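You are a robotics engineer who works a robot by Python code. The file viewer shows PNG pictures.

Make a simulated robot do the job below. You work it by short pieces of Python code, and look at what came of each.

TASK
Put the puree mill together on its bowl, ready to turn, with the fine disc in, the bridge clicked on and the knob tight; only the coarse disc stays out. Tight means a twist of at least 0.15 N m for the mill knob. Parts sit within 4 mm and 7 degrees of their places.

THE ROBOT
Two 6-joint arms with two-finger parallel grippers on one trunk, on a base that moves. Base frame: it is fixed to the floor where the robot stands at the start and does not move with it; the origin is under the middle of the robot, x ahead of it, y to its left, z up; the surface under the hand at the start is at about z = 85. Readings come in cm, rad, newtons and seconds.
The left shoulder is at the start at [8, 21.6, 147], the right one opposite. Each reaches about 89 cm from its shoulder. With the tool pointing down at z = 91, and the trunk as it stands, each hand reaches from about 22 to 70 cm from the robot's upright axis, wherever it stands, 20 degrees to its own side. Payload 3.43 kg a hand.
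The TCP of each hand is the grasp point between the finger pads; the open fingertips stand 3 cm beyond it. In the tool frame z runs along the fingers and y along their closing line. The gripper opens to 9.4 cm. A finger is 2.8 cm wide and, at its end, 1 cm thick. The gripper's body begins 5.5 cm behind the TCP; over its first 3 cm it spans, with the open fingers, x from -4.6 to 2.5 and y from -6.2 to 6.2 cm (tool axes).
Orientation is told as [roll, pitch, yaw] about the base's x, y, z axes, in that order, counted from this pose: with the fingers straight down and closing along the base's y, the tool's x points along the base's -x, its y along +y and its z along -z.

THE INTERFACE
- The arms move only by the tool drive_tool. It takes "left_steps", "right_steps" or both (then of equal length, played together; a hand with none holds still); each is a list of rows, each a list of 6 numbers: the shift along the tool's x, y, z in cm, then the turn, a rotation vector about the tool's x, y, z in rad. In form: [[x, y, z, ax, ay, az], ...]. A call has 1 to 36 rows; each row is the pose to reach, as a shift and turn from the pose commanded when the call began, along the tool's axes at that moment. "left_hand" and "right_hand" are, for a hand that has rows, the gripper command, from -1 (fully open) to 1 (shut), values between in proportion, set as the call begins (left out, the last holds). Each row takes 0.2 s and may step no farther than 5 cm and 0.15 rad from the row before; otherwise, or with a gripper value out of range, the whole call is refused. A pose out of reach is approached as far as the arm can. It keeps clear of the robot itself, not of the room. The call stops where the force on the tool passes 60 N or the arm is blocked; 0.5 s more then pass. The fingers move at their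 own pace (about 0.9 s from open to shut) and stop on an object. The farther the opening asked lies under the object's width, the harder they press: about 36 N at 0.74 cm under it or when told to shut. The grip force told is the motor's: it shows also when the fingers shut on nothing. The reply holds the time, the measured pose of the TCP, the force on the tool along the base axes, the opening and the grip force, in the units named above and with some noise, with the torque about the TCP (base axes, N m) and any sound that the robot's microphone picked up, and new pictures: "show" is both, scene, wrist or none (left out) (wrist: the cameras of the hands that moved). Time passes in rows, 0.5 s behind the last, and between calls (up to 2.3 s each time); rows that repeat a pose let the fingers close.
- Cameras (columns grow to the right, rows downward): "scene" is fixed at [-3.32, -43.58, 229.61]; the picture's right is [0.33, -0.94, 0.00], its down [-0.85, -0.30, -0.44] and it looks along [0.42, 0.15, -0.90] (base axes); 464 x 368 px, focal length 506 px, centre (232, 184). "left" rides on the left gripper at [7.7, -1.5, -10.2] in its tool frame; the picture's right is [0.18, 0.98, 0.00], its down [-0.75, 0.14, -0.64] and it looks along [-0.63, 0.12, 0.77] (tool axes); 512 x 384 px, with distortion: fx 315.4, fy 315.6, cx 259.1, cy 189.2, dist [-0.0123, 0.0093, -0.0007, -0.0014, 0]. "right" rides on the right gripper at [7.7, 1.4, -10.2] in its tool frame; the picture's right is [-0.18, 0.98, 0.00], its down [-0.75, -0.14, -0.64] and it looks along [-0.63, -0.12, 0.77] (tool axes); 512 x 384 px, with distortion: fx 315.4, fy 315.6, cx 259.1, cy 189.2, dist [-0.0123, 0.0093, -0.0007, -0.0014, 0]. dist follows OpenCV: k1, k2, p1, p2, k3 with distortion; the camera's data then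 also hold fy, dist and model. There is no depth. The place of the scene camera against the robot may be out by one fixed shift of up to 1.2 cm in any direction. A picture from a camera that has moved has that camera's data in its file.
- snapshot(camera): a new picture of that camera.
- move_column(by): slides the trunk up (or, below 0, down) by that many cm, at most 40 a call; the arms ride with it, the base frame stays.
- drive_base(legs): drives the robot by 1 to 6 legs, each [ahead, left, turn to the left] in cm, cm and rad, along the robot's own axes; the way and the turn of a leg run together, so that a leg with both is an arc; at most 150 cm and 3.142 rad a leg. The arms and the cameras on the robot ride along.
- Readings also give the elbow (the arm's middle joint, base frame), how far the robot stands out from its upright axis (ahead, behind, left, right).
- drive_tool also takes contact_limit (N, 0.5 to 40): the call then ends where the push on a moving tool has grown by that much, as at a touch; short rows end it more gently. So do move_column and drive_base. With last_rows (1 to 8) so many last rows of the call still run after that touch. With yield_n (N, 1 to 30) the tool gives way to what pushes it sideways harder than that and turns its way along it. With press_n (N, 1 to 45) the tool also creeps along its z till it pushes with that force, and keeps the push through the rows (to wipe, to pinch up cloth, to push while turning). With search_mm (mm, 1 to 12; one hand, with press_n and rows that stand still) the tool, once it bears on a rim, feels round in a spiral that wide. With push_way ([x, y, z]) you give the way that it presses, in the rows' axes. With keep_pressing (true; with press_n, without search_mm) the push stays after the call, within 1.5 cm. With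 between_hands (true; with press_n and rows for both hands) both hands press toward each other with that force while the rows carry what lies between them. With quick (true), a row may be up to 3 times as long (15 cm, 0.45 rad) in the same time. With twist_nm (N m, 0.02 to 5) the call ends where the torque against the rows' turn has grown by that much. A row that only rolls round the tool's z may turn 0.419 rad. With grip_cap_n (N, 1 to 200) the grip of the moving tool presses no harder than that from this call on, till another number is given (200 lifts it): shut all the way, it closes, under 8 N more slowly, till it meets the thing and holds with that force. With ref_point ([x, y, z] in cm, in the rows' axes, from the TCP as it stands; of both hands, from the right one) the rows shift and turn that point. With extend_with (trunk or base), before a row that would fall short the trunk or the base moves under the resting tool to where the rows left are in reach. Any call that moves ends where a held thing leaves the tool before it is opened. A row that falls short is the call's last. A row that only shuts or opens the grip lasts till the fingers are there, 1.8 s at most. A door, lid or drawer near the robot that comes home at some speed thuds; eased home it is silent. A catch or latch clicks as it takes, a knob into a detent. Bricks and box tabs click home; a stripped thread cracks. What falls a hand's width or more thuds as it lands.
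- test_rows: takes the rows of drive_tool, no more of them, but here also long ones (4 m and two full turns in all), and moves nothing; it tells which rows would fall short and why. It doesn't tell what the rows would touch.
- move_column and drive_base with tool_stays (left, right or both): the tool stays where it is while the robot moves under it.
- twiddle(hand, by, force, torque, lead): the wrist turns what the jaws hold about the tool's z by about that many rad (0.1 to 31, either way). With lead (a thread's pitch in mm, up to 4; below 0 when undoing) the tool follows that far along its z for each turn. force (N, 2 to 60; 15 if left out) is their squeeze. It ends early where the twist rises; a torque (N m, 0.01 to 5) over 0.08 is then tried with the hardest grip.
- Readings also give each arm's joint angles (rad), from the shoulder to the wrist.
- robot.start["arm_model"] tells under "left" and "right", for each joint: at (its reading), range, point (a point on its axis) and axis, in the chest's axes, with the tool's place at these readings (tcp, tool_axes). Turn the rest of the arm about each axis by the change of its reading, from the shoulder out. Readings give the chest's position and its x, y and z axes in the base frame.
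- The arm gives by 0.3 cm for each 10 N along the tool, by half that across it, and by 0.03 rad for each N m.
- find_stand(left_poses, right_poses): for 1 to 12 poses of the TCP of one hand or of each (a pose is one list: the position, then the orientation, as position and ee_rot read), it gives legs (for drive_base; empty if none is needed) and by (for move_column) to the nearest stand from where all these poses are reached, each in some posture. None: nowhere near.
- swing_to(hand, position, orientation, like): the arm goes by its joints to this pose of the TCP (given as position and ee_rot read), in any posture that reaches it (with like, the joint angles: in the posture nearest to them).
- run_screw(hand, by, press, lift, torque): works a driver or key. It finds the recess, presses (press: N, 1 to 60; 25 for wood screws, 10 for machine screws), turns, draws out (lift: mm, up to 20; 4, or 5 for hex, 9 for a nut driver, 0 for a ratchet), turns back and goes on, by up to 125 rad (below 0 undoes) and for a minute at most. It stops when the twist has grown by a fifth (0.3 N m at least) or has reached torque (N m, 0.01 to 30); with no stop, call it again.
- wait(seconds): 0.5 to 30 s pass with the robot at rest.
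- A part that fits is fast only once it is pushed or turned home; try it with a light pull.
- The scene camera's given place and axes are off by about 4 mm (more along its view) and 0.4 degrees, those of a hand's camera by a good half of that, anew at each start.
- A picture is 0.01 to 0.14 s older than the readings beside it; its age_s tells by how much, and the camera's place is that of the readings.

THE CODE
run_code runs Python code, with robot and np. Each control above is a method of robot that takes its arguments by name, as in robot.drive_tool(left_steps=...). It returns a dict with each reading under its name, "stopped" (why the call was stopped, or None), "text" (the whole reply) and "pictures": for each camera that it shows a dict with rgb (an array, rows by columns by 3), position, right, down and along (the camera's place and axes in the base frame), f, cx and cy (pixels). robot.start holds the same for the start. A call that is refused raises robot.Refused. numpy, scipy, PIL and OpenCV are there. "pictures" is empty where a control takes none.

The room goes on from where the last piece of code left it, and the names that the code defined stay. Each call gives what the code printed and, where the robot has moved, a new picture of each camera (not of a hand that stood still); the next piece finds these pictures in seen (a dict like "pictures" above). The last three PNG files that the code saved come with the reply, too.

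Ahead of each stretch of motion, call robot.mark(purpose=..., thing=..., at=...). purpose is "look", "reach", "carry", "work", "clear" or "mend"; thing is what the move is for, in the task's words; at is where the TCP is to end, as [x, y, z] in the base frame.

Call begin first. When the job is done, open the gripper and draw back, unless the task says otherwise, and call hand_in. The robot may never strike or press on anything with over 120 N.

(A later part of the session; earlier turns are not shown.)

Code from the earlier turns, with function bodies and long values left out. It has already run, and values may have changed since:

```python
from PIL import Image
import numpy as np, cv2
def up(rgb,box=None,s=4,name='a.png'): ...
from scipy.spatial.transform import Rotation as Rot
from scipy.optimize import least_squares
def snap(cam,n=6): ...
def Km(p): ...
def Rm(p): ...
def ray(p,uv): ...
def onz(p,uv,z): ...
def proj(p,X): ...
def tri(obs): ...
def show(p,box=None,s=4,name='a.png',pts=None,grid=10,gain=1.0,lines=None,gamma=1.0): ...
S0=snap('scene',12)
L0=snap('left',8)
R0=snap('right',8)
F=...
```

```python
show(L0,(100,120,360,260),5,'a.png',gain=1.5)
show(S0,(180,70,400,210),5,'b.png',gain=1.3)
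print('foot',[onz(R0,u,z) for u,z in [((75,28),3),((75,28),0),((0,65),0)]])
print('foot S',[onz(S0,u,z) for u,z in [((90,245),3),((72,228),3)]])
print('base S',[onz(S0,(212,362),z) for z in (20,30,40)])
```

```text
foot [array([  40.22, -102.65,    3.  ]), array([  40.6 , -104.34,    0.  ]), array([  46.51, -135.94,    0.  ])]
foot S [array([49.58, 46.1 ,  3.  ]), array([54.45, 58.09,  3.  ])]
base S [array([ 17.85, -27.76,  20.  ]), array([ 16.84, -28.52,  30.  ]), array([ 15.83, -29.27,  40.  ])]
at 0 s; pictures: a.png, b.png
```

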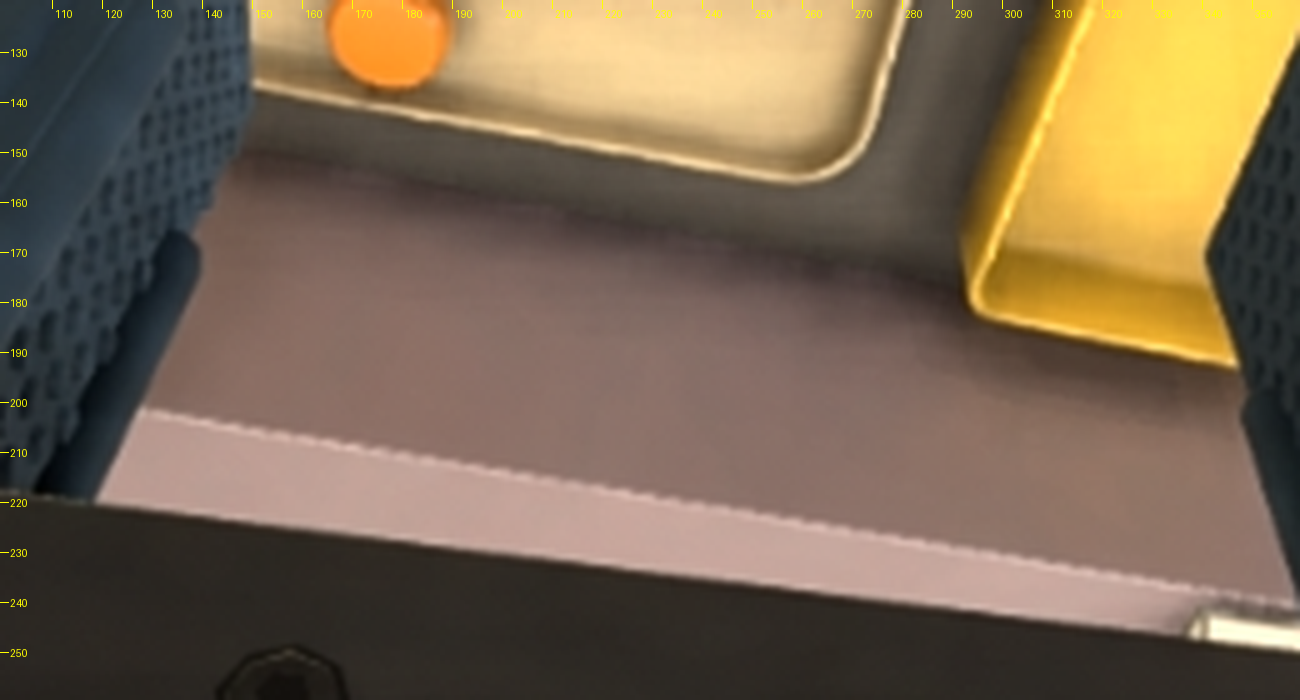

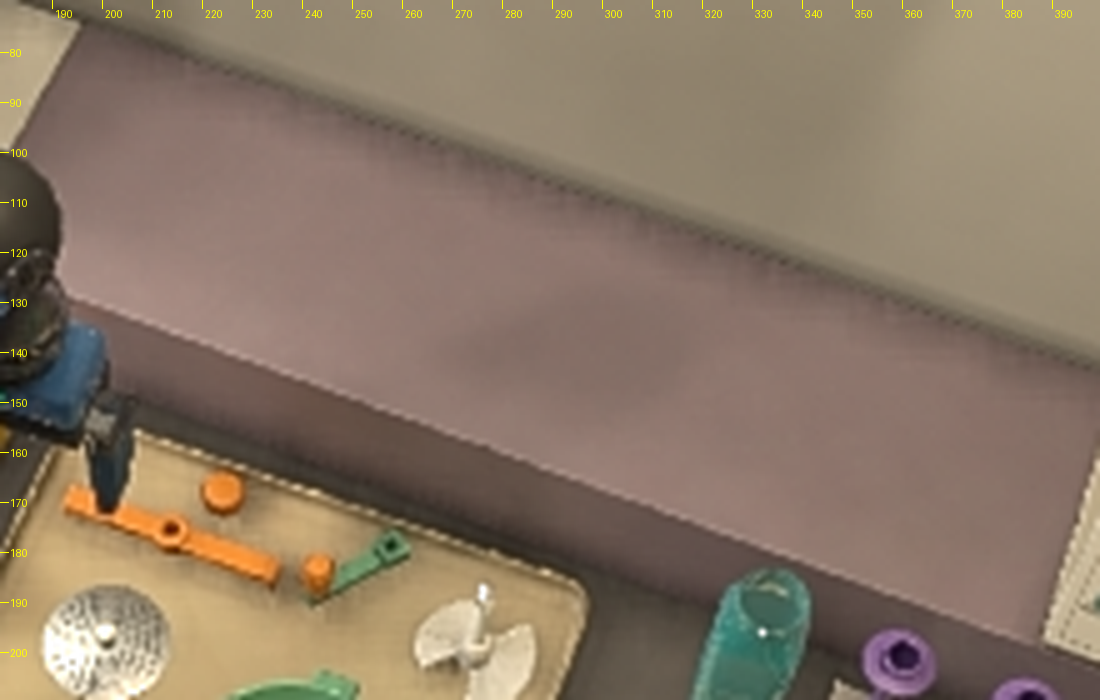

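```python
print('ledge foot L',[onz(L0,u,85) for u in [(170,154),(280,174)]])
print('ledge foot S',[onz(S0,u,85) for u in [(220,154),(300,183)]])
for z in (92,94,95,96,98):
    print(z,[onz(L0,u,z) for u in [(130,201.5),(330,235.5)]],[onz(S0,u,z) for u in [(220,138),(300,166.8)]])
```

```text
ledge foot L [array([ 73.05, -16.48,  85.  ]), array([73.62, -1.72, 85.  ])]
ledge foot S [array([ 73.02, -12.49,  85.  ]), array([ 71.52, -40.22,  85.  ])]
92 [array([ 75.63, -19.59,  92.  ]), array([77.03,  5.32, 92.  ])] [array([ 74.82, -12.  ,  92.  ]), array([ 73.27, -38.84,  92.  ])]
94 [array([ 73.64, -18.83,  94.  ]), array([74.94,  4.25, 94.  ])] [array([ 73.68, -12.45,  94.  ]), array([ 72.16, -38.91,  94.  ])]
95 [array([ 72.65, -18.45,  95.  ]), array([73.9 ,  3.72, 95.  ])] [array([ 73.11, -12.68,  95.  ]), array([ 71.6 , -38.95,  95.  ])]
96 [array([ 71.66, -18.08,  96.  ]), array([72.85,  3.18, 96.  ])] [array([ 72.54, -12.91,  96.  ]), array([ 71.05, -38.98,  96.  ])]
98 [array([ 69.67, -17.32,  98.  ]), array([70.77,  2.11, 98.  ])] [array([ 71.41, -13.37,  98.  ]), array([ 69.93, -39.05,  98.  ])]
at 0 s; pictures: none, as the robot has not moved
```

```python
from scipy.spatial.transform import Slerp
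from scipy.interpolate import PchipInterpolator
RZ0=np.diag([-1.,1,-1])
def Rof(e): return Rot.from_euler('xyz',e).as_matrix()@RZ0
def eof(R): return Rot.from_matrix(R@RZ0.T).as_euler('xyz')
ST=dict(robot.start)
def upd(r):
    for k,v in r.items():
        if k not in('pictures',): ST[k]=v
    return r
def pose(h): return np.array(ST[h+'_position'],float),Rof(ST[h+'_ee_rot'])
def path(h,wps,n=None,v=3.2,w=0.11,ease=True):
    """wps: list of (pos, euler or R); smooth rows through them"""
    p0,R0_=pose(h)
    Ps=[p0]+[np.array(a,float) for a,b in wps]
    Rs=[R0_]+[(np.array(b,float) if np.shape(b)==(3,3) else Rof(b)) for a,b in wps]
    rv=[Rot.from_matrix(R0_.T@R).as_rotvec() for R in Rs]
    seg=[max(np.linalg.norm(Ps[i+1]-Ps[i])/v,Rot.from_matrix(Rs[i].T@Rs[i+1]).magnitude()/w,1e-3) for i in range(len(Ps)-1)]
    s=np.r_[0,np.cumsum(seg)]
    Y=np.c_[np.array(Ps),np.array(rv)]
    f=PchipInterpolator(s,Y) if len(s)>2 else (lambda t: Y[0]+np.outer(t/s[-1],Y[1]-Y[0]))
    N=n or max(2,int(np.ceil(s[-1]*(1.2 if ease else 1))))
    while True:
        t=np.arange(1,N+1)/N
        if ease: t=0.5*t+0.5*(t*t*(3-2*t))
        Q=f(t*s[-1]); rows=np.c_[(Q[:,:3]-p0)@R0_,Q[:,3:]]
        A=np.vstack([np.zeros(6),rows])
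        dp=np.linalg.norm(np.diff(A[:,:3],axis=0),axis=1).max()
        da=max((Rot.from_rotvec(A[i,3:]).inv()*Rot.from_rotvec(A[i+1,3:])).magnitude() for i in range(N))
        if (dp<4.9 and da<0.148) or n: break
        N+=1
    return rows.tolist()
def gcmd(wd): return float(np.clip(1-2*wd/9.4,-1,1))
def rep(r,hs=('left','right')):
    print('t',r.get('clock'),'stopped:',r.get('stopped'))
    for h in hs:
        print(h,r[h+'_position'],r[h+'_ee_rot'],'F',r[h+'_contact_force'],'T',r[h+'_wrist_torque'],'w',r[h+'_gripper_width'],r[h+'_gripper_force'])
    for l in r['text'].split('\n'):
        if not l.startswith(('left_','right_','clock','chest','stands','robot x','trunk')): print('  |',l)
def go(left=None,right=None,lw=None,rw=None,v=3.2,w=0.11,ease=True,n=None,test=False,**kw):
    a={}
    if left is not None: a['left']=path('left',left,n=n,v=v,w=w,ease=ease)
    if right is not None: a['right']=path('right',right,n=n,v=v,w=w,ease=ease)
    N=max(len(x) for x in a.values())
    for h,wp in (('left',left),('right',right)):
        if h in a and len(a[h])<N: a[h]=path(h,wp,n=N,v=v,w=w,ease=ease)
    args={h+'_steps':x for h,x in a.items()}
    if test:
        r=robot.test_rows(**args); print(N,'rows:',r['text']); return r
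    if lw is not None: args['left_hand']=gcmd(lw)
    if rw is not None: args['right_hand']=gcmd(rw)
    r=upd(robot.drive_tool(**args,**kw)); rep(r,tuple(a)); return r
go(left=[([50,-11,102],[0,0,0])],right=[([41.5,-28,100],[0,0,0])],test=True)
```

```text
7 rows: every row is in reach
at 0 s; pictures: scene
```

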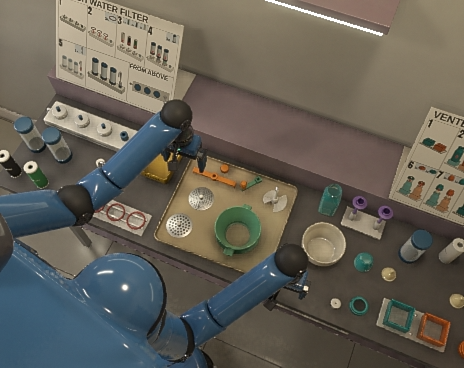

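```python
robot.mark(purpose='reach',thing='mill body (hopper)',at=[41.5,-28,100])
r=go(right=[([41.5,-28,100],[0,0,0])])
R1=snap('right',8)
show(R1,(100,20,420,270),4,'a.png',gain=1.15)
```

```text
t 1.9 stopped: None
right [41.41, -27.88, 100.15] [-0.001, 0.0, -0.001] F [0.1, 0.5, 0.5] T [0.01, -0.02, -0.01] w 9.41 0.1
  | right joints allow a turn about the tool's z of: [3.142, -2.793]
at 2 s; pictures: scene, right, a.png
```

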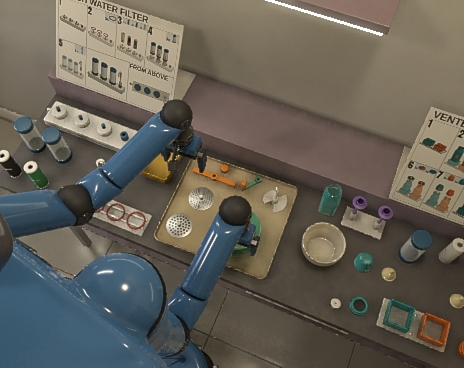

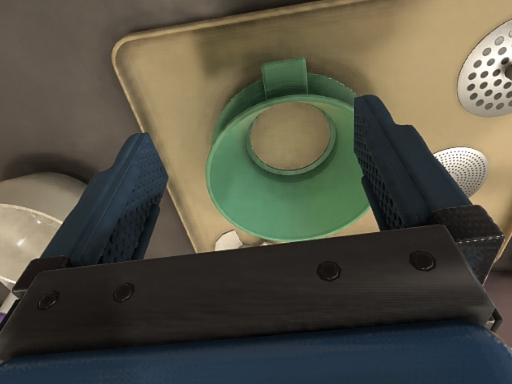

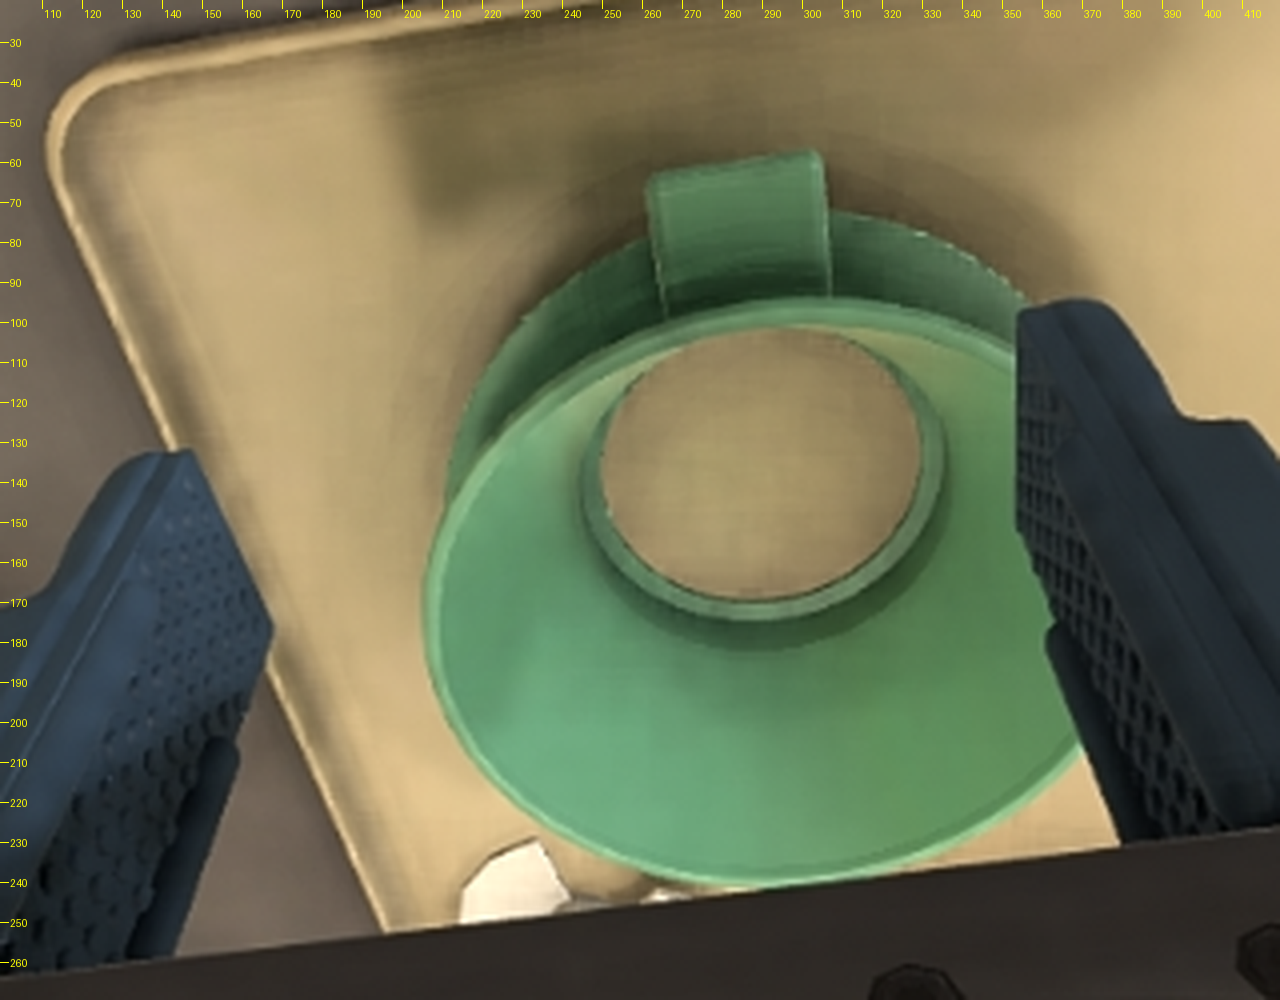

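```python
from scipy.ndimage import map_coordinates, gaussian_filter
S1=snap('scene',10)
def circ(c,r,n=120,a0=0,a1=2*np.pi):
    t=np.linspace(a0,a1,n); return np.c_[c[0]+r*np.cos(t),c[1]+r*np.sin(t),np.full(n,c[2])]
def cres(p,uvs,c,r):
    C=proj(p,circ(c,r,721)); out=[]
    for u in uvs:
        d=C-np.array(u); i=np.argmin((d**2).sum(1)); j=(i+1)%720; k=(i-1)%720
        t=C[j]-C[k]; t/=np.linalg.norm(t); out.append(d[i,0]*t[1]-d[i,1]*t[0])
    return np.array(out)
def refine(p,uvs,c,r,rng=1.5,sig=0.6):
    """snap points to the strongest colour edge across the projected circle"""
    img=np.dstack([gaussian_filter(np.asarray(p['rgb'],float)[:,:,k],sig) for k in range(3)])
    C=proj(p,circ(c,r,721)); out=[]
    for u in uvs:
        u=np.array(u,float); i=np.argmin(((C-u)**2).sum(1)); t=C[(i+1)%720]-C[(i-1)%720]; t/=np.linalg.norm(t); nrm=np.array([-t[1],t[0]])
        s=np.arange(-rng-.5,rng+.51,0.1); prof=0
        for o in (-1,0,1):
            q=u+o*t+s[:,None]*nrm
            prof=prof+np.array([map_coordinates(img[:,:,k],[q[:,1],q[:,0]],order=3,mode='nearest') for k in range(3)])
        g=np.linalg.norm(np.gradient(prof,axis=1),axis=0)[5:-5]; out.append(u+s[5:-5][np.argmax(g)]*nrm)
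    return np.array(out)
H={'rim':[(R1,[(205,172),(240,112),(270,98),(305,93.5),(340,99.5),(215,205),(245,231),(290,241),(330,236),(365,215)]),(R0,[(455,178),(480,164),(510,155),(495,265.5),(510,262)])],
'hole':[(R1,[(249.6,138),(256,157),(285,169),(315,159.5),(329.4,134),(322,112),(262,112)]),(R0,[(495.5,165),(490,177),(470,193)])],
'ledge':[(R1,[(245,140),(255,163),(287,174.5),(322,161),(335.5,133)]),(R0,[(502,165),(496,180),(475,198)])],
'throat':[(R1,[(290,182),(265,177),(325,165)]),(R0,[(511,168),(503,187),(482,203)])],
'skirt':[(R1,[(211,140),(218,115),(235,94),(260,79),(310,72),(335,79.5),(355,95)]),(R0,[(430,147.5),(460,131),(490,124.5)])]}
def fH(x):
    out=[]
    for i,k in enumerate(['rim','hole','ledge','throat','skirt']):
        for p,u in H[k]: out+=list(cres(p,u,[x[0],x[1],x[2+2*i]],x[3+2*i]))
    return out
s=least_squares(fH,[48,-27,91,6.8,86,3.7,86,4.1,87,4.1,86,6.8]); print(s.x,np.round(s.fun,1))
xH=s.x
for z in (88,89,90,91): print(z,[onz(R1,u,z) for u in [(261.5,64),(304.5,57),(266,97),(307,92)]])
print(tri([(R1,(261.8,64.5)),(R0,(494.5,123))]))
show(R0,(420,100,512,280),7,'a.png',gain=1.3,lines=[proj(R0,circ([xH[0],xH[1],xH[2+2*i]],xH[3+2*i])) for i in range(5)])
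show(S0,(205,195,275,265),14,'b.png',grid=5,lines=[proj(S0,circ([xH[0],xH[1],xH[2+2*i]],xH[3+2*i])) for i in range(5)])
show(R1,(240,45,330,115),12,'c.png',gain=1.5,grid=5)
```

```text
[ 48.5  -26.43  92.     6.8   85.56   3.57  85.9    4.    87.06   3.94  87.88   6.73] [-1.3  0.8  1.   0.7  0.8 -1.7 -1.1 -0.8  1.1  0.8 -1.1 -0.1 -0.8  0.   0.9  0.2  1.4 -0.  -0.1  0.2  0.4 -1.  -0.7 -0.2 -0.3 -0.1  0.6 -0.2 -0.2
  0.6 -1.5  0.1  1.   0.4  0.8 -1.1  0.   0.3 -0.5  0.5  0.8  0.4 -0.3  0.  -0.  -1.   0.4  0.6 -1. ]
88 [array([ 40.89, -27.6 ,  88.  ]), array([ 40.97, -24.61,  88.  ]), array([ 43.32, -27.7 ,  88.  ]), array([ 43.49, -24.67,  88.  ])]
89 [array([ 40.56, -27.54,  89.  ]), array([ 40.64, -24.69,  89.  ]), array([ 42.88, -27.64,  89.  ]), array([ 43.04, -24.74,  89.  ])]
90 [array([ 40.24, -27.48,  90.  ]), array([ 40.3 , -24.77,  90.  ]), array([ 42.45, -27.58,  90.  ]), array([ 42.6 , -24.82,  90.  ])]
91 [array([ 39.91, -27.43,  91.  ]), array([ 39.97, -24.84,  91.  ]), array([ 42.01, -27.52,  91.  ]), array([ 42.16, -24.89,  91.  ])]
(array([ 40.34, -27.49,  89.94]), [array([-0.2,  0.8]), array([ 0.3, -0.7])])
at 2 s; pictures: a.png, b.png, c.png
```

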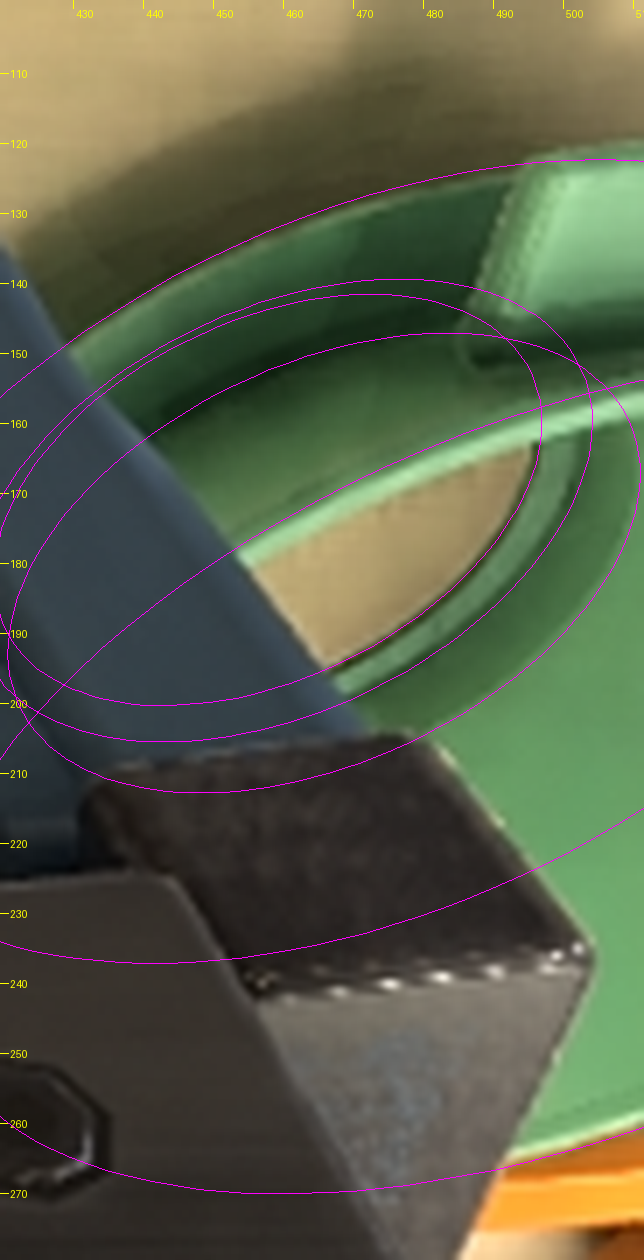

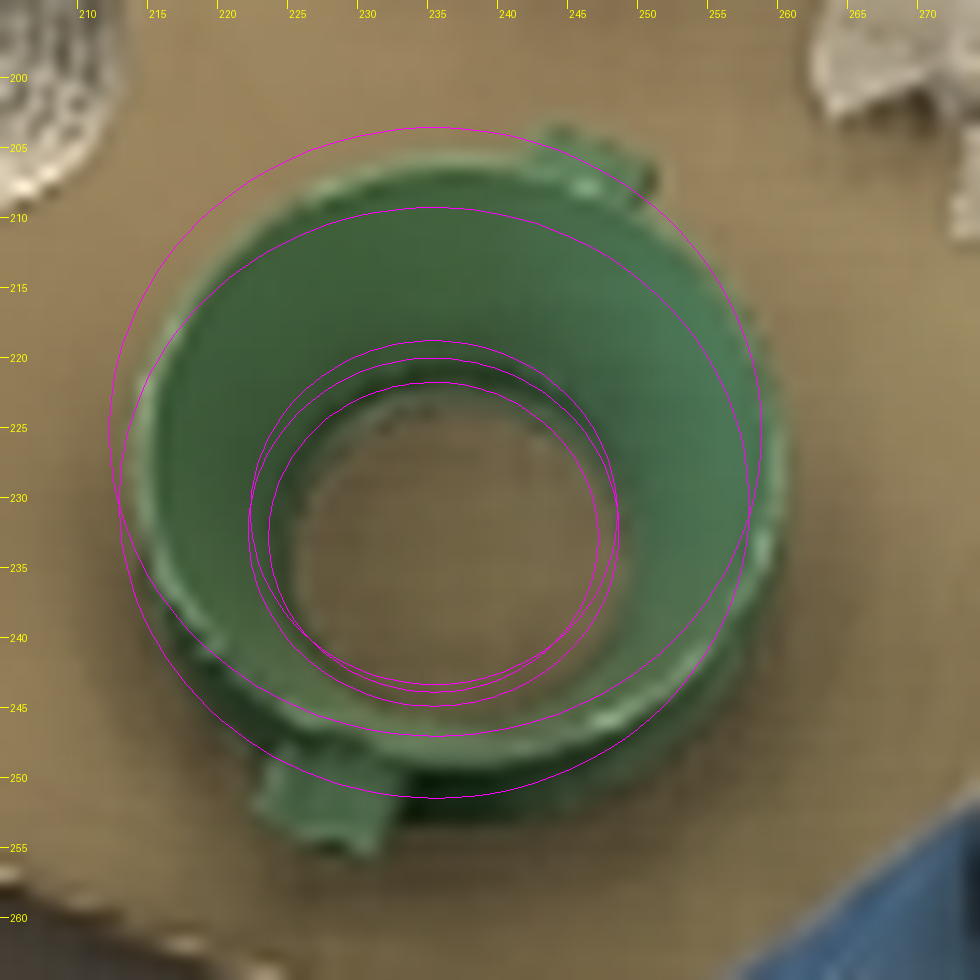

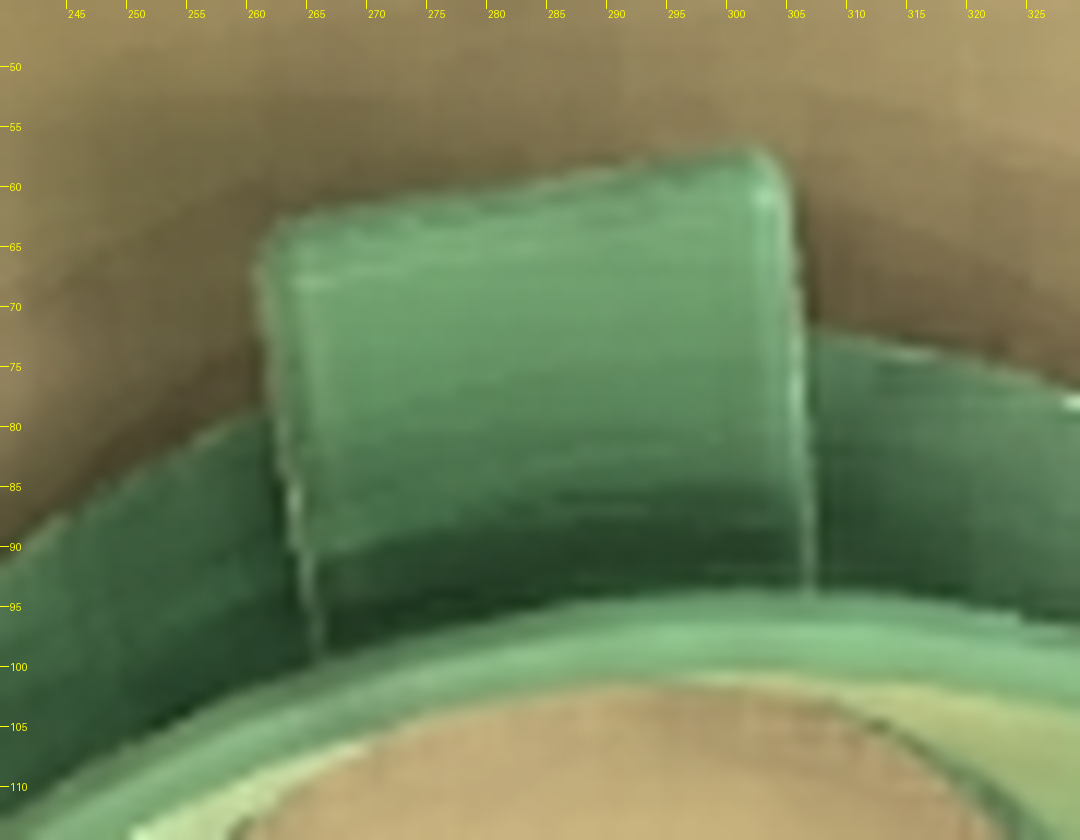

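```python
def tool_pts(p,h,uvs,axis,val,PR=None):
    p0,R=PR or pose(h); out=[]
    o=R.T@(np.array(p['position'])-p0)
    for u in uvs:
        v=R.T@ray(p,u); out.append(o+v*(val-o[axis])/v[axis])
    return np.array(out)
PR1=pose('right')
print(tool_pts(R1,'right',[(353.5,97),(353.5,152),(364,175),(380,231),(406,227)],1,4.7))
print(tool_pts(R1,'right',[(147,132),(167.5,177),(158,205)],1,-4.7))
show(R1,(0,160,110,300),8,'a.png',gain=1.2)
show(S1,(290,210,360,280),14,'b.png',grid=5)
```

```text
[[ 1.    4.7   3.78]
 [-2.05  4.7   3.72]
 [-1.91  4.7   1.55]
 [-2.77  4.7  -1.21]
 [-0.1   4.7  -3.45]]
[[ 1.8  -4.7   2.17]
 [-0.73 -4.7   2.11]
 [-0.78 -4.7   0.13]]
at 2 s; pictures: a.png, b.png
```

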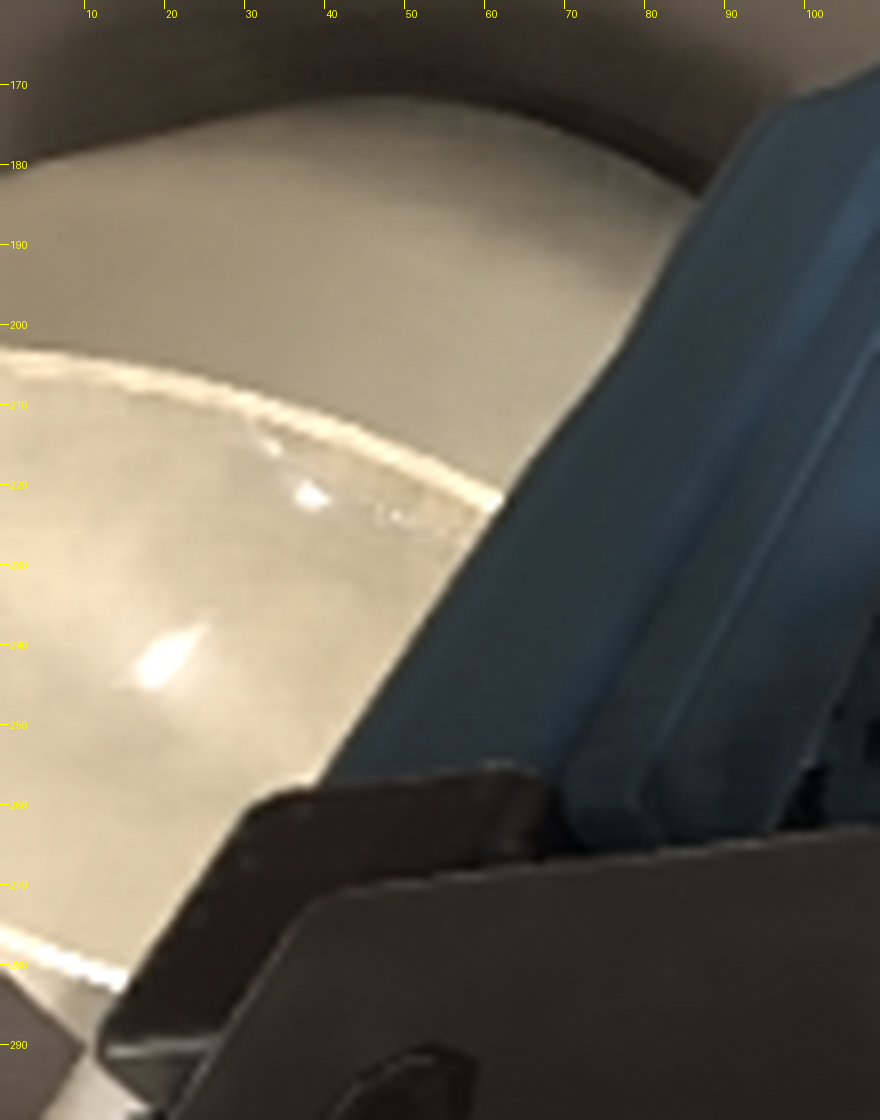

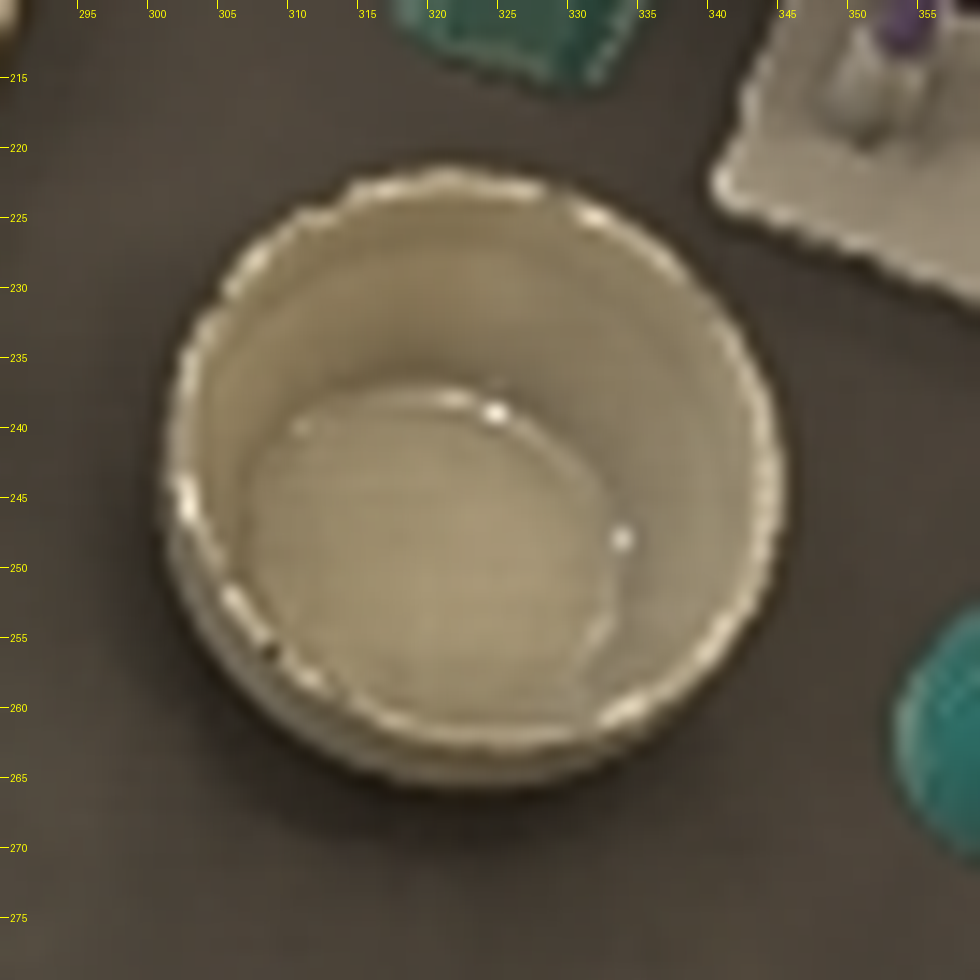

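```python
def snap(cam,n=6):
    ps=[];rs=[]
    for i in range(n):
        r=robot.snapshot(camera=cam); ps.append(r['pictures'][cam]); rs.append(r)
    q=dict(ps[-1]); q['rgb']=np.mean([p['rgb'].astype(float) for p in ps],0)
    for k in ('position','right','down','along'): q[k]=np.mean([p[k] for p in ps],0)
    q['cam']=cam; q['sd']=np.std([p['position'] for p in ps],0)
    if cam!='scene' and cam+'_position' in rs[-1]:
        q['tcp']=np.mean([r[cam+'_position'] for r in rs],0); q['eul']=np.mean([r[cam+'_ee_rot'] for r in rs],0); q['w']=np.mean([r[cam+'_gripper_width'] for r in rs])
        q['sdt']=np.std([r[cam+'_position'] for r in rs],0); q['sde']=np.std([r[cam+'_ee_rot'] for r in rs],0)
    return q
q=snap('right',10); print({k:v for k,v in q.items() if k!='rgb'})
print(robot.snapshot(camera='right')['text'])
def multi(items,name,s=10,gain=2.0,grid=5):
    ims=[]
    for p,box in items:
        show(p,box,s,'/tmp/t.png',gain=gain,grid=grid); ims.append(Image.open('/tmp/t.png').copy())
    W=sum(i.width for i in ims); Hh=max(i.height for i in ims); o=Image.new('RGB',(W,Hh)); x=0
    for i in ims: o.paste(i,(x,0)); x+=i.width
    o.save(name)
multi([(R1,(120,120,180,215)),(R1,(340,85,400,180))],'a.png')
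multi([(L0,(110,75,170,175)),(L0,(330,115,390,215))],'b.png')
```

```text
{'position': array([ 33.58, -26.34, 110.36]), 'right': array([ 0.18,  0.98, -0.  ]), 'down': array([ 0.75, -0.14,  0.64]), 'along': array([ 0.63, -0.12, -0.77]), 'f': 315.4, 'cx': 259.1, 'cy': 189.2, 'fy': 315.6, 'dist': array([-0.01,  0.01, -0.  , -0.  ,  0.  ]), 'model': 'radial', 'age_s': 0.03, 'cam': 'right', 'sd': array([0., 0., 0.])}
taken
at 2 s; pictures: a.png, t.png, b.png
```

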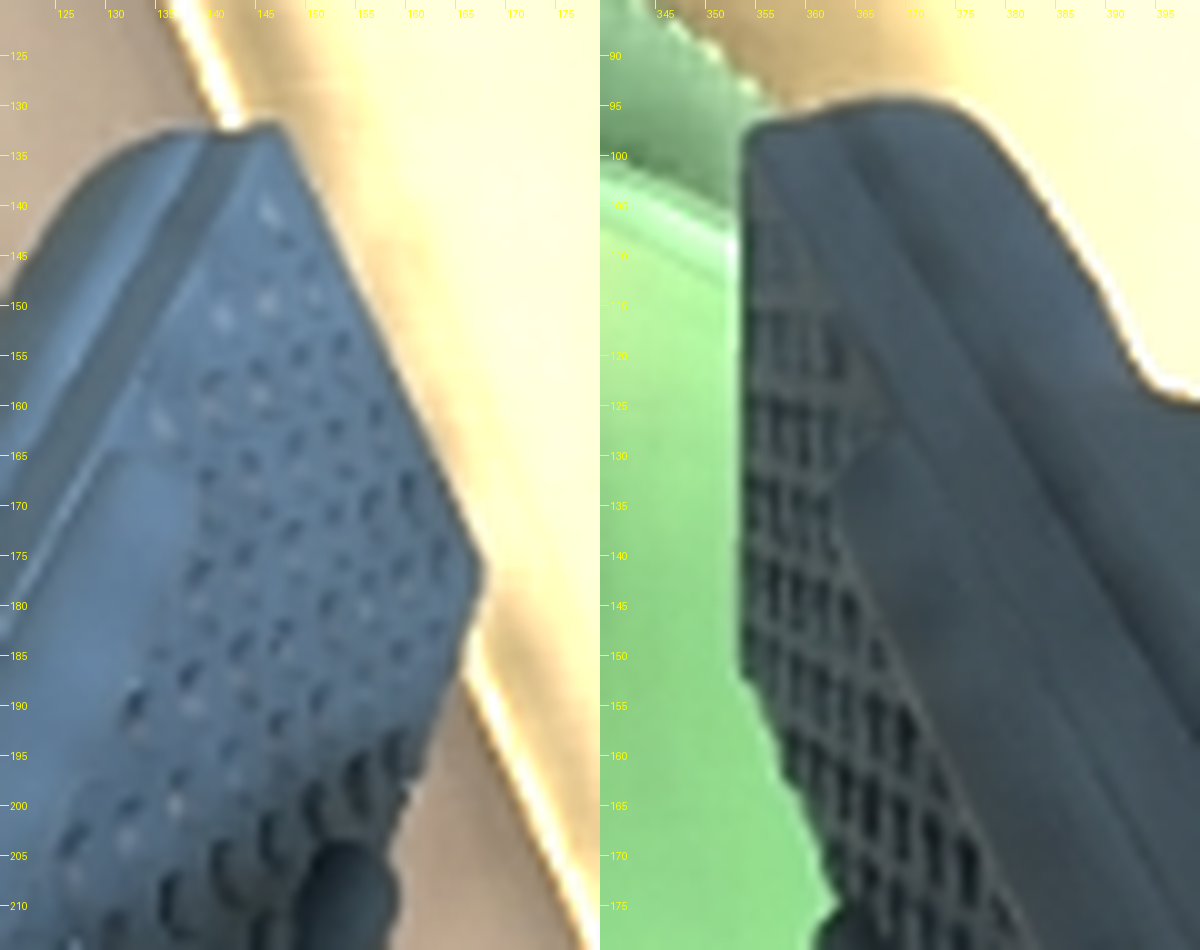

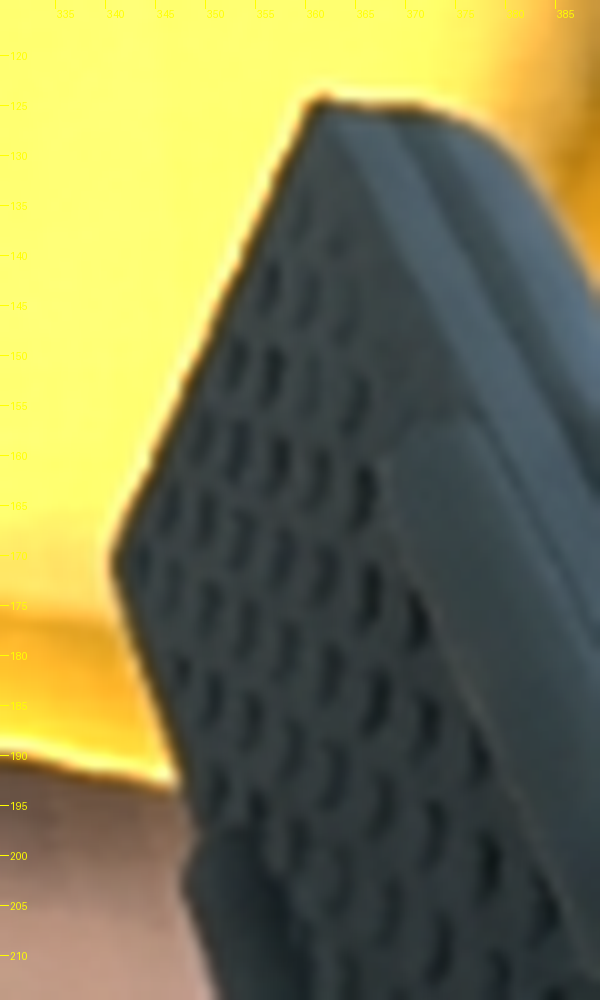

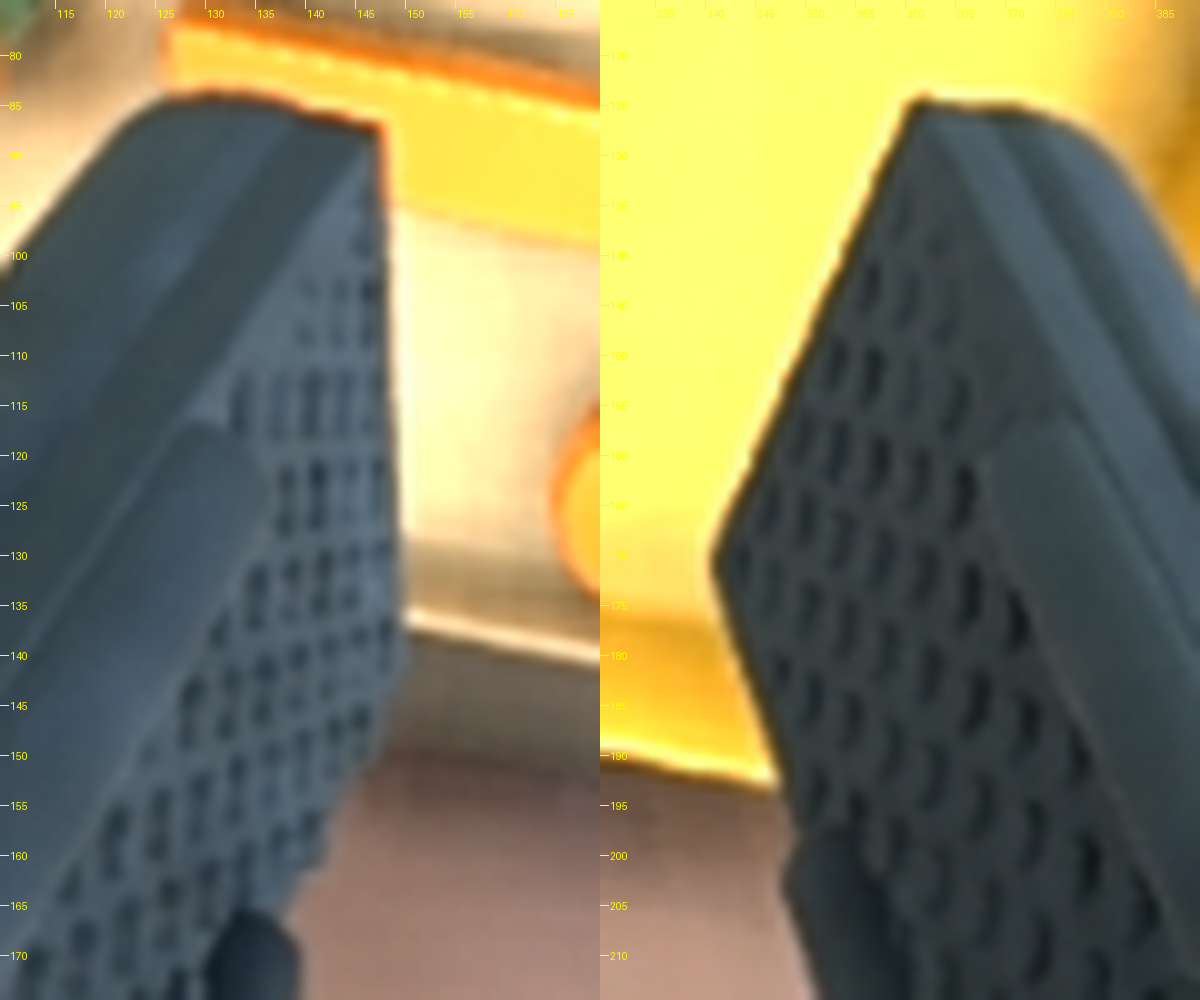

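```python
np.set_printoptions(precision=3,suppress=True,linewidth=160)
NOM={}
for h,p in (('left',L0),('right',R0)):
    p0=np.array(robot.start[h+'_position']);R=Rof(robot.start[h+'_ee_rot'])
    NOM[h]=(R.T@(p['position']-p0),Rm(p)@R); print(h,NOM[h])
print(PR1[1].T@(R1['position']-PR1[0]),Rm(R1)@PR1[1])
L0['cam']='left';R0['cam']='right';R1['cam']='right';S0['cam']='scene';S1['cam']='scene'
CAL={'left':np.zeros(6),'right':np.zeros(6),'scene':np.zeros(6)}
def cor(p,cal=None):
    c=(cal or CAL)[p['cam']]; q=dict(p); M=Rm(p)
    q['position']=np.array(p['position'])+M.T@c[:3]
    M2=Rot.from_rotvec(c[3:]).as_matrix()@M; q['right'],q['down'],q['along']=M2; return q
def toolcam(h,cal=None):
    p=dict(L0 if h=='left' else R0); p['position']=NOM[h][0]; p['right'],p['down'],p['along']=NOM[h][1]; return cor(p,cal)
FC={'right':[((147.2,131.6),(1.4,-4.7,3)),((168,177),(-1.4,-4.7,3)),((353.6,96.8),(1.4,4.7,3)),((353.5,151.7),(-1.4,4.7,3))],
'left':[((147.8,86.6),(1.4,-4.7,3)),((150,141.5),(-1.4,-4.7,3)),((360.7,124),(1.4,4.7,3)),((340.5,171),(-1.4,4.7,3))]}
for h in FC:
    print(h,[proj(toolcam(h),X)[0]-u for u,X in FC[h]])
    def f(x):
        c=toolcam(h,{h:x}); return np.r_[np.concatenate([proj(c,X)[0]-u for u,X in FC[h]])/0.7,x[:3]/0.15,x[3:]/0.004]
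    s=least_squares(f,np.zeros(6)); print(s.x,s.fun); 
```

```text
left (array([  7.839,  -1.668, -10.219]), array([[ 0.184,  0.983, -0.002],
       [-0.753,  0.139, -0.643],
       [-0.632,  0.12 ,  0.766]]))
right (array([  7.798,   1.498, -10.276]), array([[-0.185,  0.983,  0.001],
       [-0.755, -0.141, -0.641],
       [-0.63 , -0.119,  0.768]]))
[  7.832   1.522 -10.212] [[-0.184  0.983  0.002]
 [-0.753 -0.14  -0.643]
 [-0.632 -0.119  0.766]]
right [array([ 8.595, -1.588]), array([ 8.44 , -0.881]), array([ 4.079, -1.677]), array([ 3.543, -3.324])]
[ 0.243 -0.138  0.316 -0.    -0.004  0.005] [ 0.097 -0.607  1.33   1.648 -0.177 -0.035 -0.782 -1.072  1.622 -0.917  2.106 -0.068 -0.951  1.204]
left [array([15.704,  9.513]), array([13.949,  7.795]), array([4.619, 6.804]), array([3.995, 5.68 ])]
[ 0.379  0.17   0.632  0.004 -0.003  0.   ] [ 1.081 -0.832  1.002  1.594 -0.126 -1.123 -1.669  0.825  2.524  1.135  4.214  1.033 -0.854  0.048]
at 2 s; pictures: none, as the robot has not moved
```

```python
PRI={'left':np.array([.23,.23,.45,.004,.004,.004]),'right':np.array([.23,.23,.45,.004,.004,.004]),'scene':np.array([.7,.7,1.0,.006,.006,.006])}
for h in FC:
    def f(x):
        c=toolcam(h,{h:x}); return np.r_[np.concatenate([proj(c,X)[0]-u for u,X in FC[h]])/0.7,x/PRI[h]]
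    s=least_squares(f,np.zeros(6)); CAL[h]=s.x; print(h,s.x,s.fun)
B=[(R0,[(157,256.5),(180,243),(205,238.5),(225,239.5),(247,245.5)]),(R1,[(2,202.7),(20,205.5),(40,211.5),(61,221),(2,277.3),(14,283)]),
   (S1,[(321,221.4),(301.4,241),(345.6,244),(325,263.2),(307,227),(338,227.5),(340,257),(311,259.3)])]
Hs=[(S0,[(236,205.2),(213.9,227),(260.8,228),(238,249.3),(221,211.3),(254,212.7),(254,243.3),(217,239)])]
def fJ(x):
    cal={'right':x[:6],'scene':x[6:12]}; y=x[12:24]; b=x[24:28]; out=[]
    for i,k in enumerate(['rim','hole','ledge','throat','skirt']):
        for p,u in H[k]: out+=list(cres(cor(p,cal),u,[y[0],y[1],y[2+2*i]],y[3+2*i])/0.7)
    for p,u in Hs: out+=list(cres(cor(p,cal),u,[y[0],y[1],y[2]],y[3])/0.3)
    for p,u in B: out+=list(cres(cor(p,cal),u,b[:3],b[3])/(0.3 if p is S1 else 0.6))
    c=toolcam('right',cal); out+=list(np.concatenate([proj(c,X)[0]-u for u,X in FC['right']])/0.7)
    return np.r_[out,x[:6]/PRI['right'],x[6:12]/PRI['scene']]
s=least_squares(fJ,np.r_[CAL['right'],np.zeros(6),xH,52.3,-51.3,92,6.4],diff_step=None,x_scale='jac')
x=s.x;print(x[:6],x[6:12]);print(x[12:24]);print(x[24:]);print(np.round(s.fun,1))
CAL['right']=x[:6];CAL['scene']=x[6:12];xH=x[12:24];xB=x[24:28]
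print(tri([(cor(R1),(261.8,64.5)),(cor(R0),(494.5,123))]))
for z in (89,89.5,90): print(z,[onz(cor(R1),u,z) for u in [(260.8,64),(305,57),(266,98),(307.3,92)]])
```

```text
right [ 0.274 -0.152  0.351  0.    -0.002  0.005] [-0.35  -0.577  1.051  1.771  0.058 -0.155 -0.505 -0.972  1.192 -0.66   0.781  0.045 -0.515  1.281]
left [ 0.412  0.187  0.689  0.002 -0.001  0.   ] [ 0.423 -1.111  0.494  1.644  0.396 -1.22  -1.218  1.082  1.79   0.814  1.531  0.592 -0.346  0.121]
[ 0.273 -0.16   0.347  0.001 -0.002  0.005] [-0.149 -0.443  1.261 -0.001  0.004  0.003]
[ 48.69  -26.139  91.577   6.821  85.155   3.581  85.492   4.017  86.573   4.023  87.407   6.737]
[ 52.599 -50.902  91.748   6.277]
[-2.   0.7  1.   0.7  0.9 -2.3 -1.3 -0.9  1.8  1.2 -1.7  0.  -0.5 -0.3  1.   0.3  2.1 -0.1 -0.3  0.1  0.4 -1.4 -0.4 -0.2 -0.9 -0.2  0.9 -0.4 -0.4  0.7 -1.5
  0.2  1.   0.4  0.9 -2.1  0.6  0.7 -0.8  0.9  1.1  0.4 -0.7 -0.2 -0.2 -1.4  0.2  1.  -0.8  1.2 -0.9  0.6 -0.4  0.4 -1.   1.1  0.5 -0.  -0.1  0.6  0.8  0.4
 -0.4 -0.6 -1.2 -1.7 -2.  -0.2  0.4 -0.1  0.5  0.3  0.6  0.9 -0.5  2.1 -0.3 -0.5  1.1  1.8  0.  -0.2 -0.5 -1.   1.2 -0.7  0.8  0.2 -0.5  1.2 -0.2 -0.6  1.3
 -0.2  0.6  0.4]
(array([ 40.462, -27.226,  89.575]), [array([-0. ,  0.1]), array([ 0. , -0.1])])
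89 [array([ 40.602, -27.314,  89.   ]), array([ 40.67 , -24.435,  89.   ]), array([ 42.962, -27.369,  89.   ]), array([ 43.037, -24.487,  89.   ])]
89.5 [array([ 40.438, -27.285,  89.5  ]), array([ 40.505, -24.474,  89.5  ]), array([ 42.742, -27.339,  89.5  ]), array([ 42.815, -24.525,  89.5  ])]
90 [array([ 40.274, -27.256,  90.   ]), array([ 40.34 , -24.514,  90.   ]), array([ 42.522, -27.308,  90.   ]), array([ 42.594, -24.563,  90.   ])]
at 2 s; pictures: none, as the robot has not moved
```

```python
eH=[0,-0.436,-0.026]; zt=Rof(eH)[:,2]
gH=np.array([40.35,-25.87,90.92])
go(right=[(gH-4*zt,eH),(gH,eH)],v=2.0,w=0.09,test=True)
robot.mark(purpose='reach',thing='mill body (hopper)',at=gH.tolist())
r=go(right=[(gH-4*zt,eH),(gH,eH)],rw=4.8,v=2.0,w=0.09)
R2=snap('right',6)
show(R2,(150,60,400,260),5,'a.png',gain=1.3)
```

```text
9 rows: every row is in reach
t 4.2 stopped: None
right [40.31, -25.91, 90.77] [-0.002, -0.44, -0.026] F [1.0, -0.6, -0.1] T [-0.01, 0.02, 0.01] w 4.82 0.0
  | right joints allow a turn about the tool's z of: [3.142, -2.793]
at 4 s; pictures: scene, right, a.png
```

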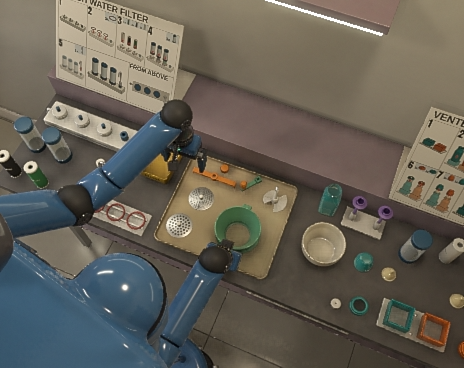

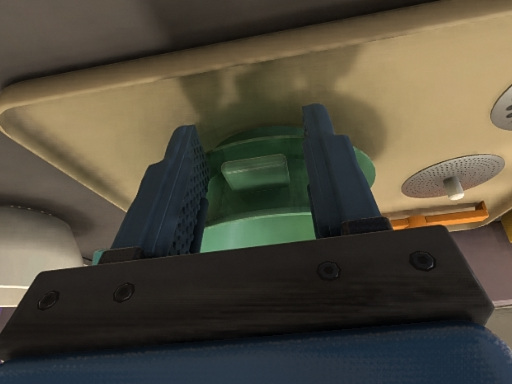

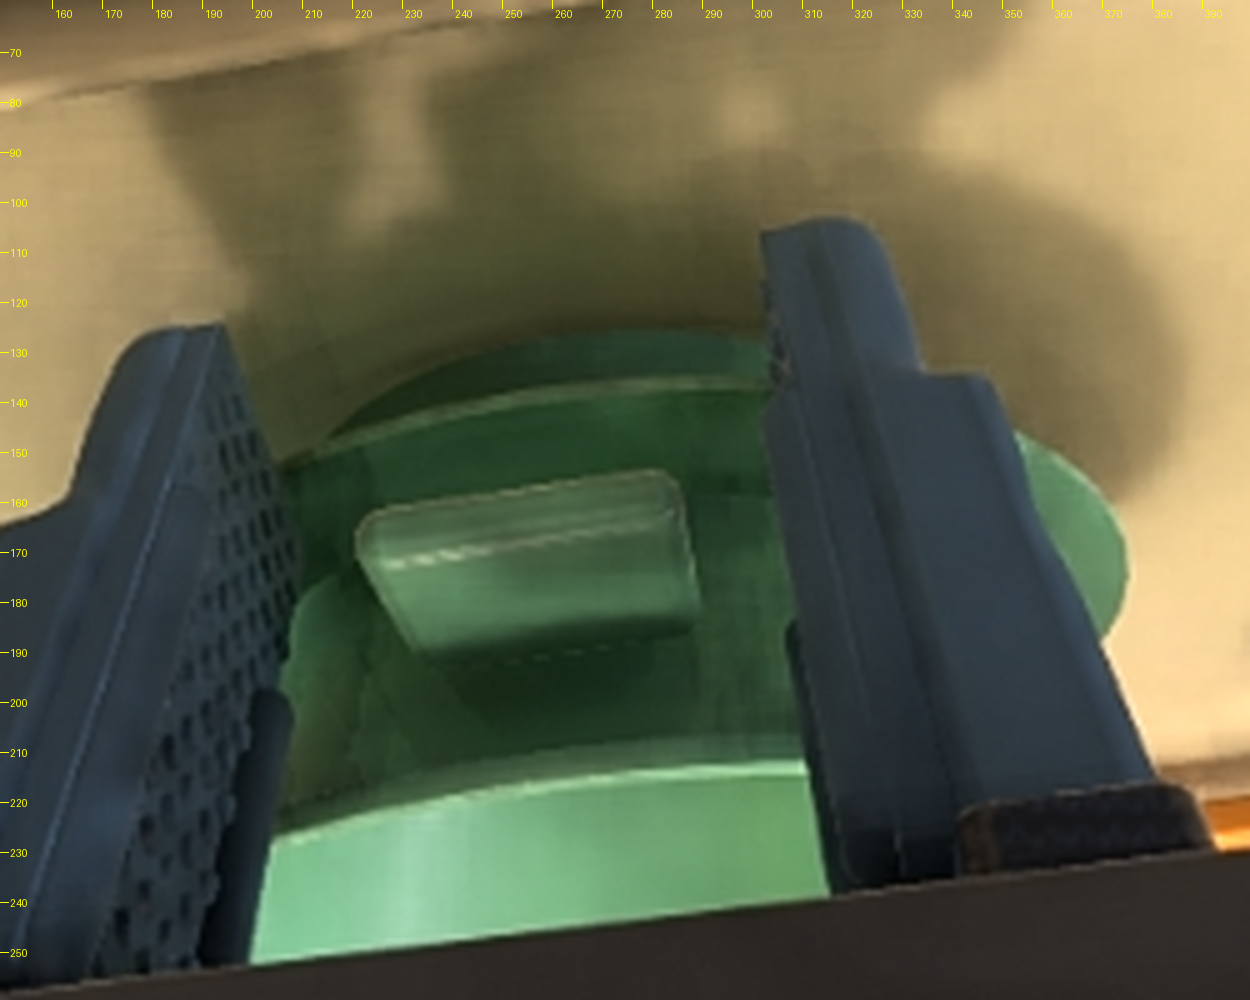

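```python
PR2=pose('right')
for a,b in (((261,66),(221.5,168)),((304.5,59),(285,158))):
    X,e=tri([(cor(R1),a),(cor(R2),b)]); print(X,e,PR2[1].T@(X-PR2[0]))
print(proj(toolcam('right'),[[1.4,-2.41,3],[1.4,2.41,3]]))
show(R2,(380,140,512,240),9,'a.png',gain=1.2)
show(R2,(0,190,110,310),8,'b.png',gain=1.3,lines=[proj(cor(R2),circ(xB[:3],xB[3]))])
show(R2,(150,60,400,260),4,'c.png',gain=1.3,lines=[proj(cor(R2),circ([xH[0],xH[1],xH[2+2*i]],xH[3+2*i])) for i in (0,4)])
```

```text
[ 40.416 -27.141  90.065] [array([2. , 0.3]), array([-3. , -0.1])] [ 0.176 -1.227  0.7  ]
[ 40.451 -24.445  90.062] [array([ 1.9, -0. ]), array([-2.8, -0. ])] [0.209 1.47  0.682]
[[194.443 123.273]
 [300.374 105.54 ]]
at 4 s; pictures: a.png, b.png, c.png
```

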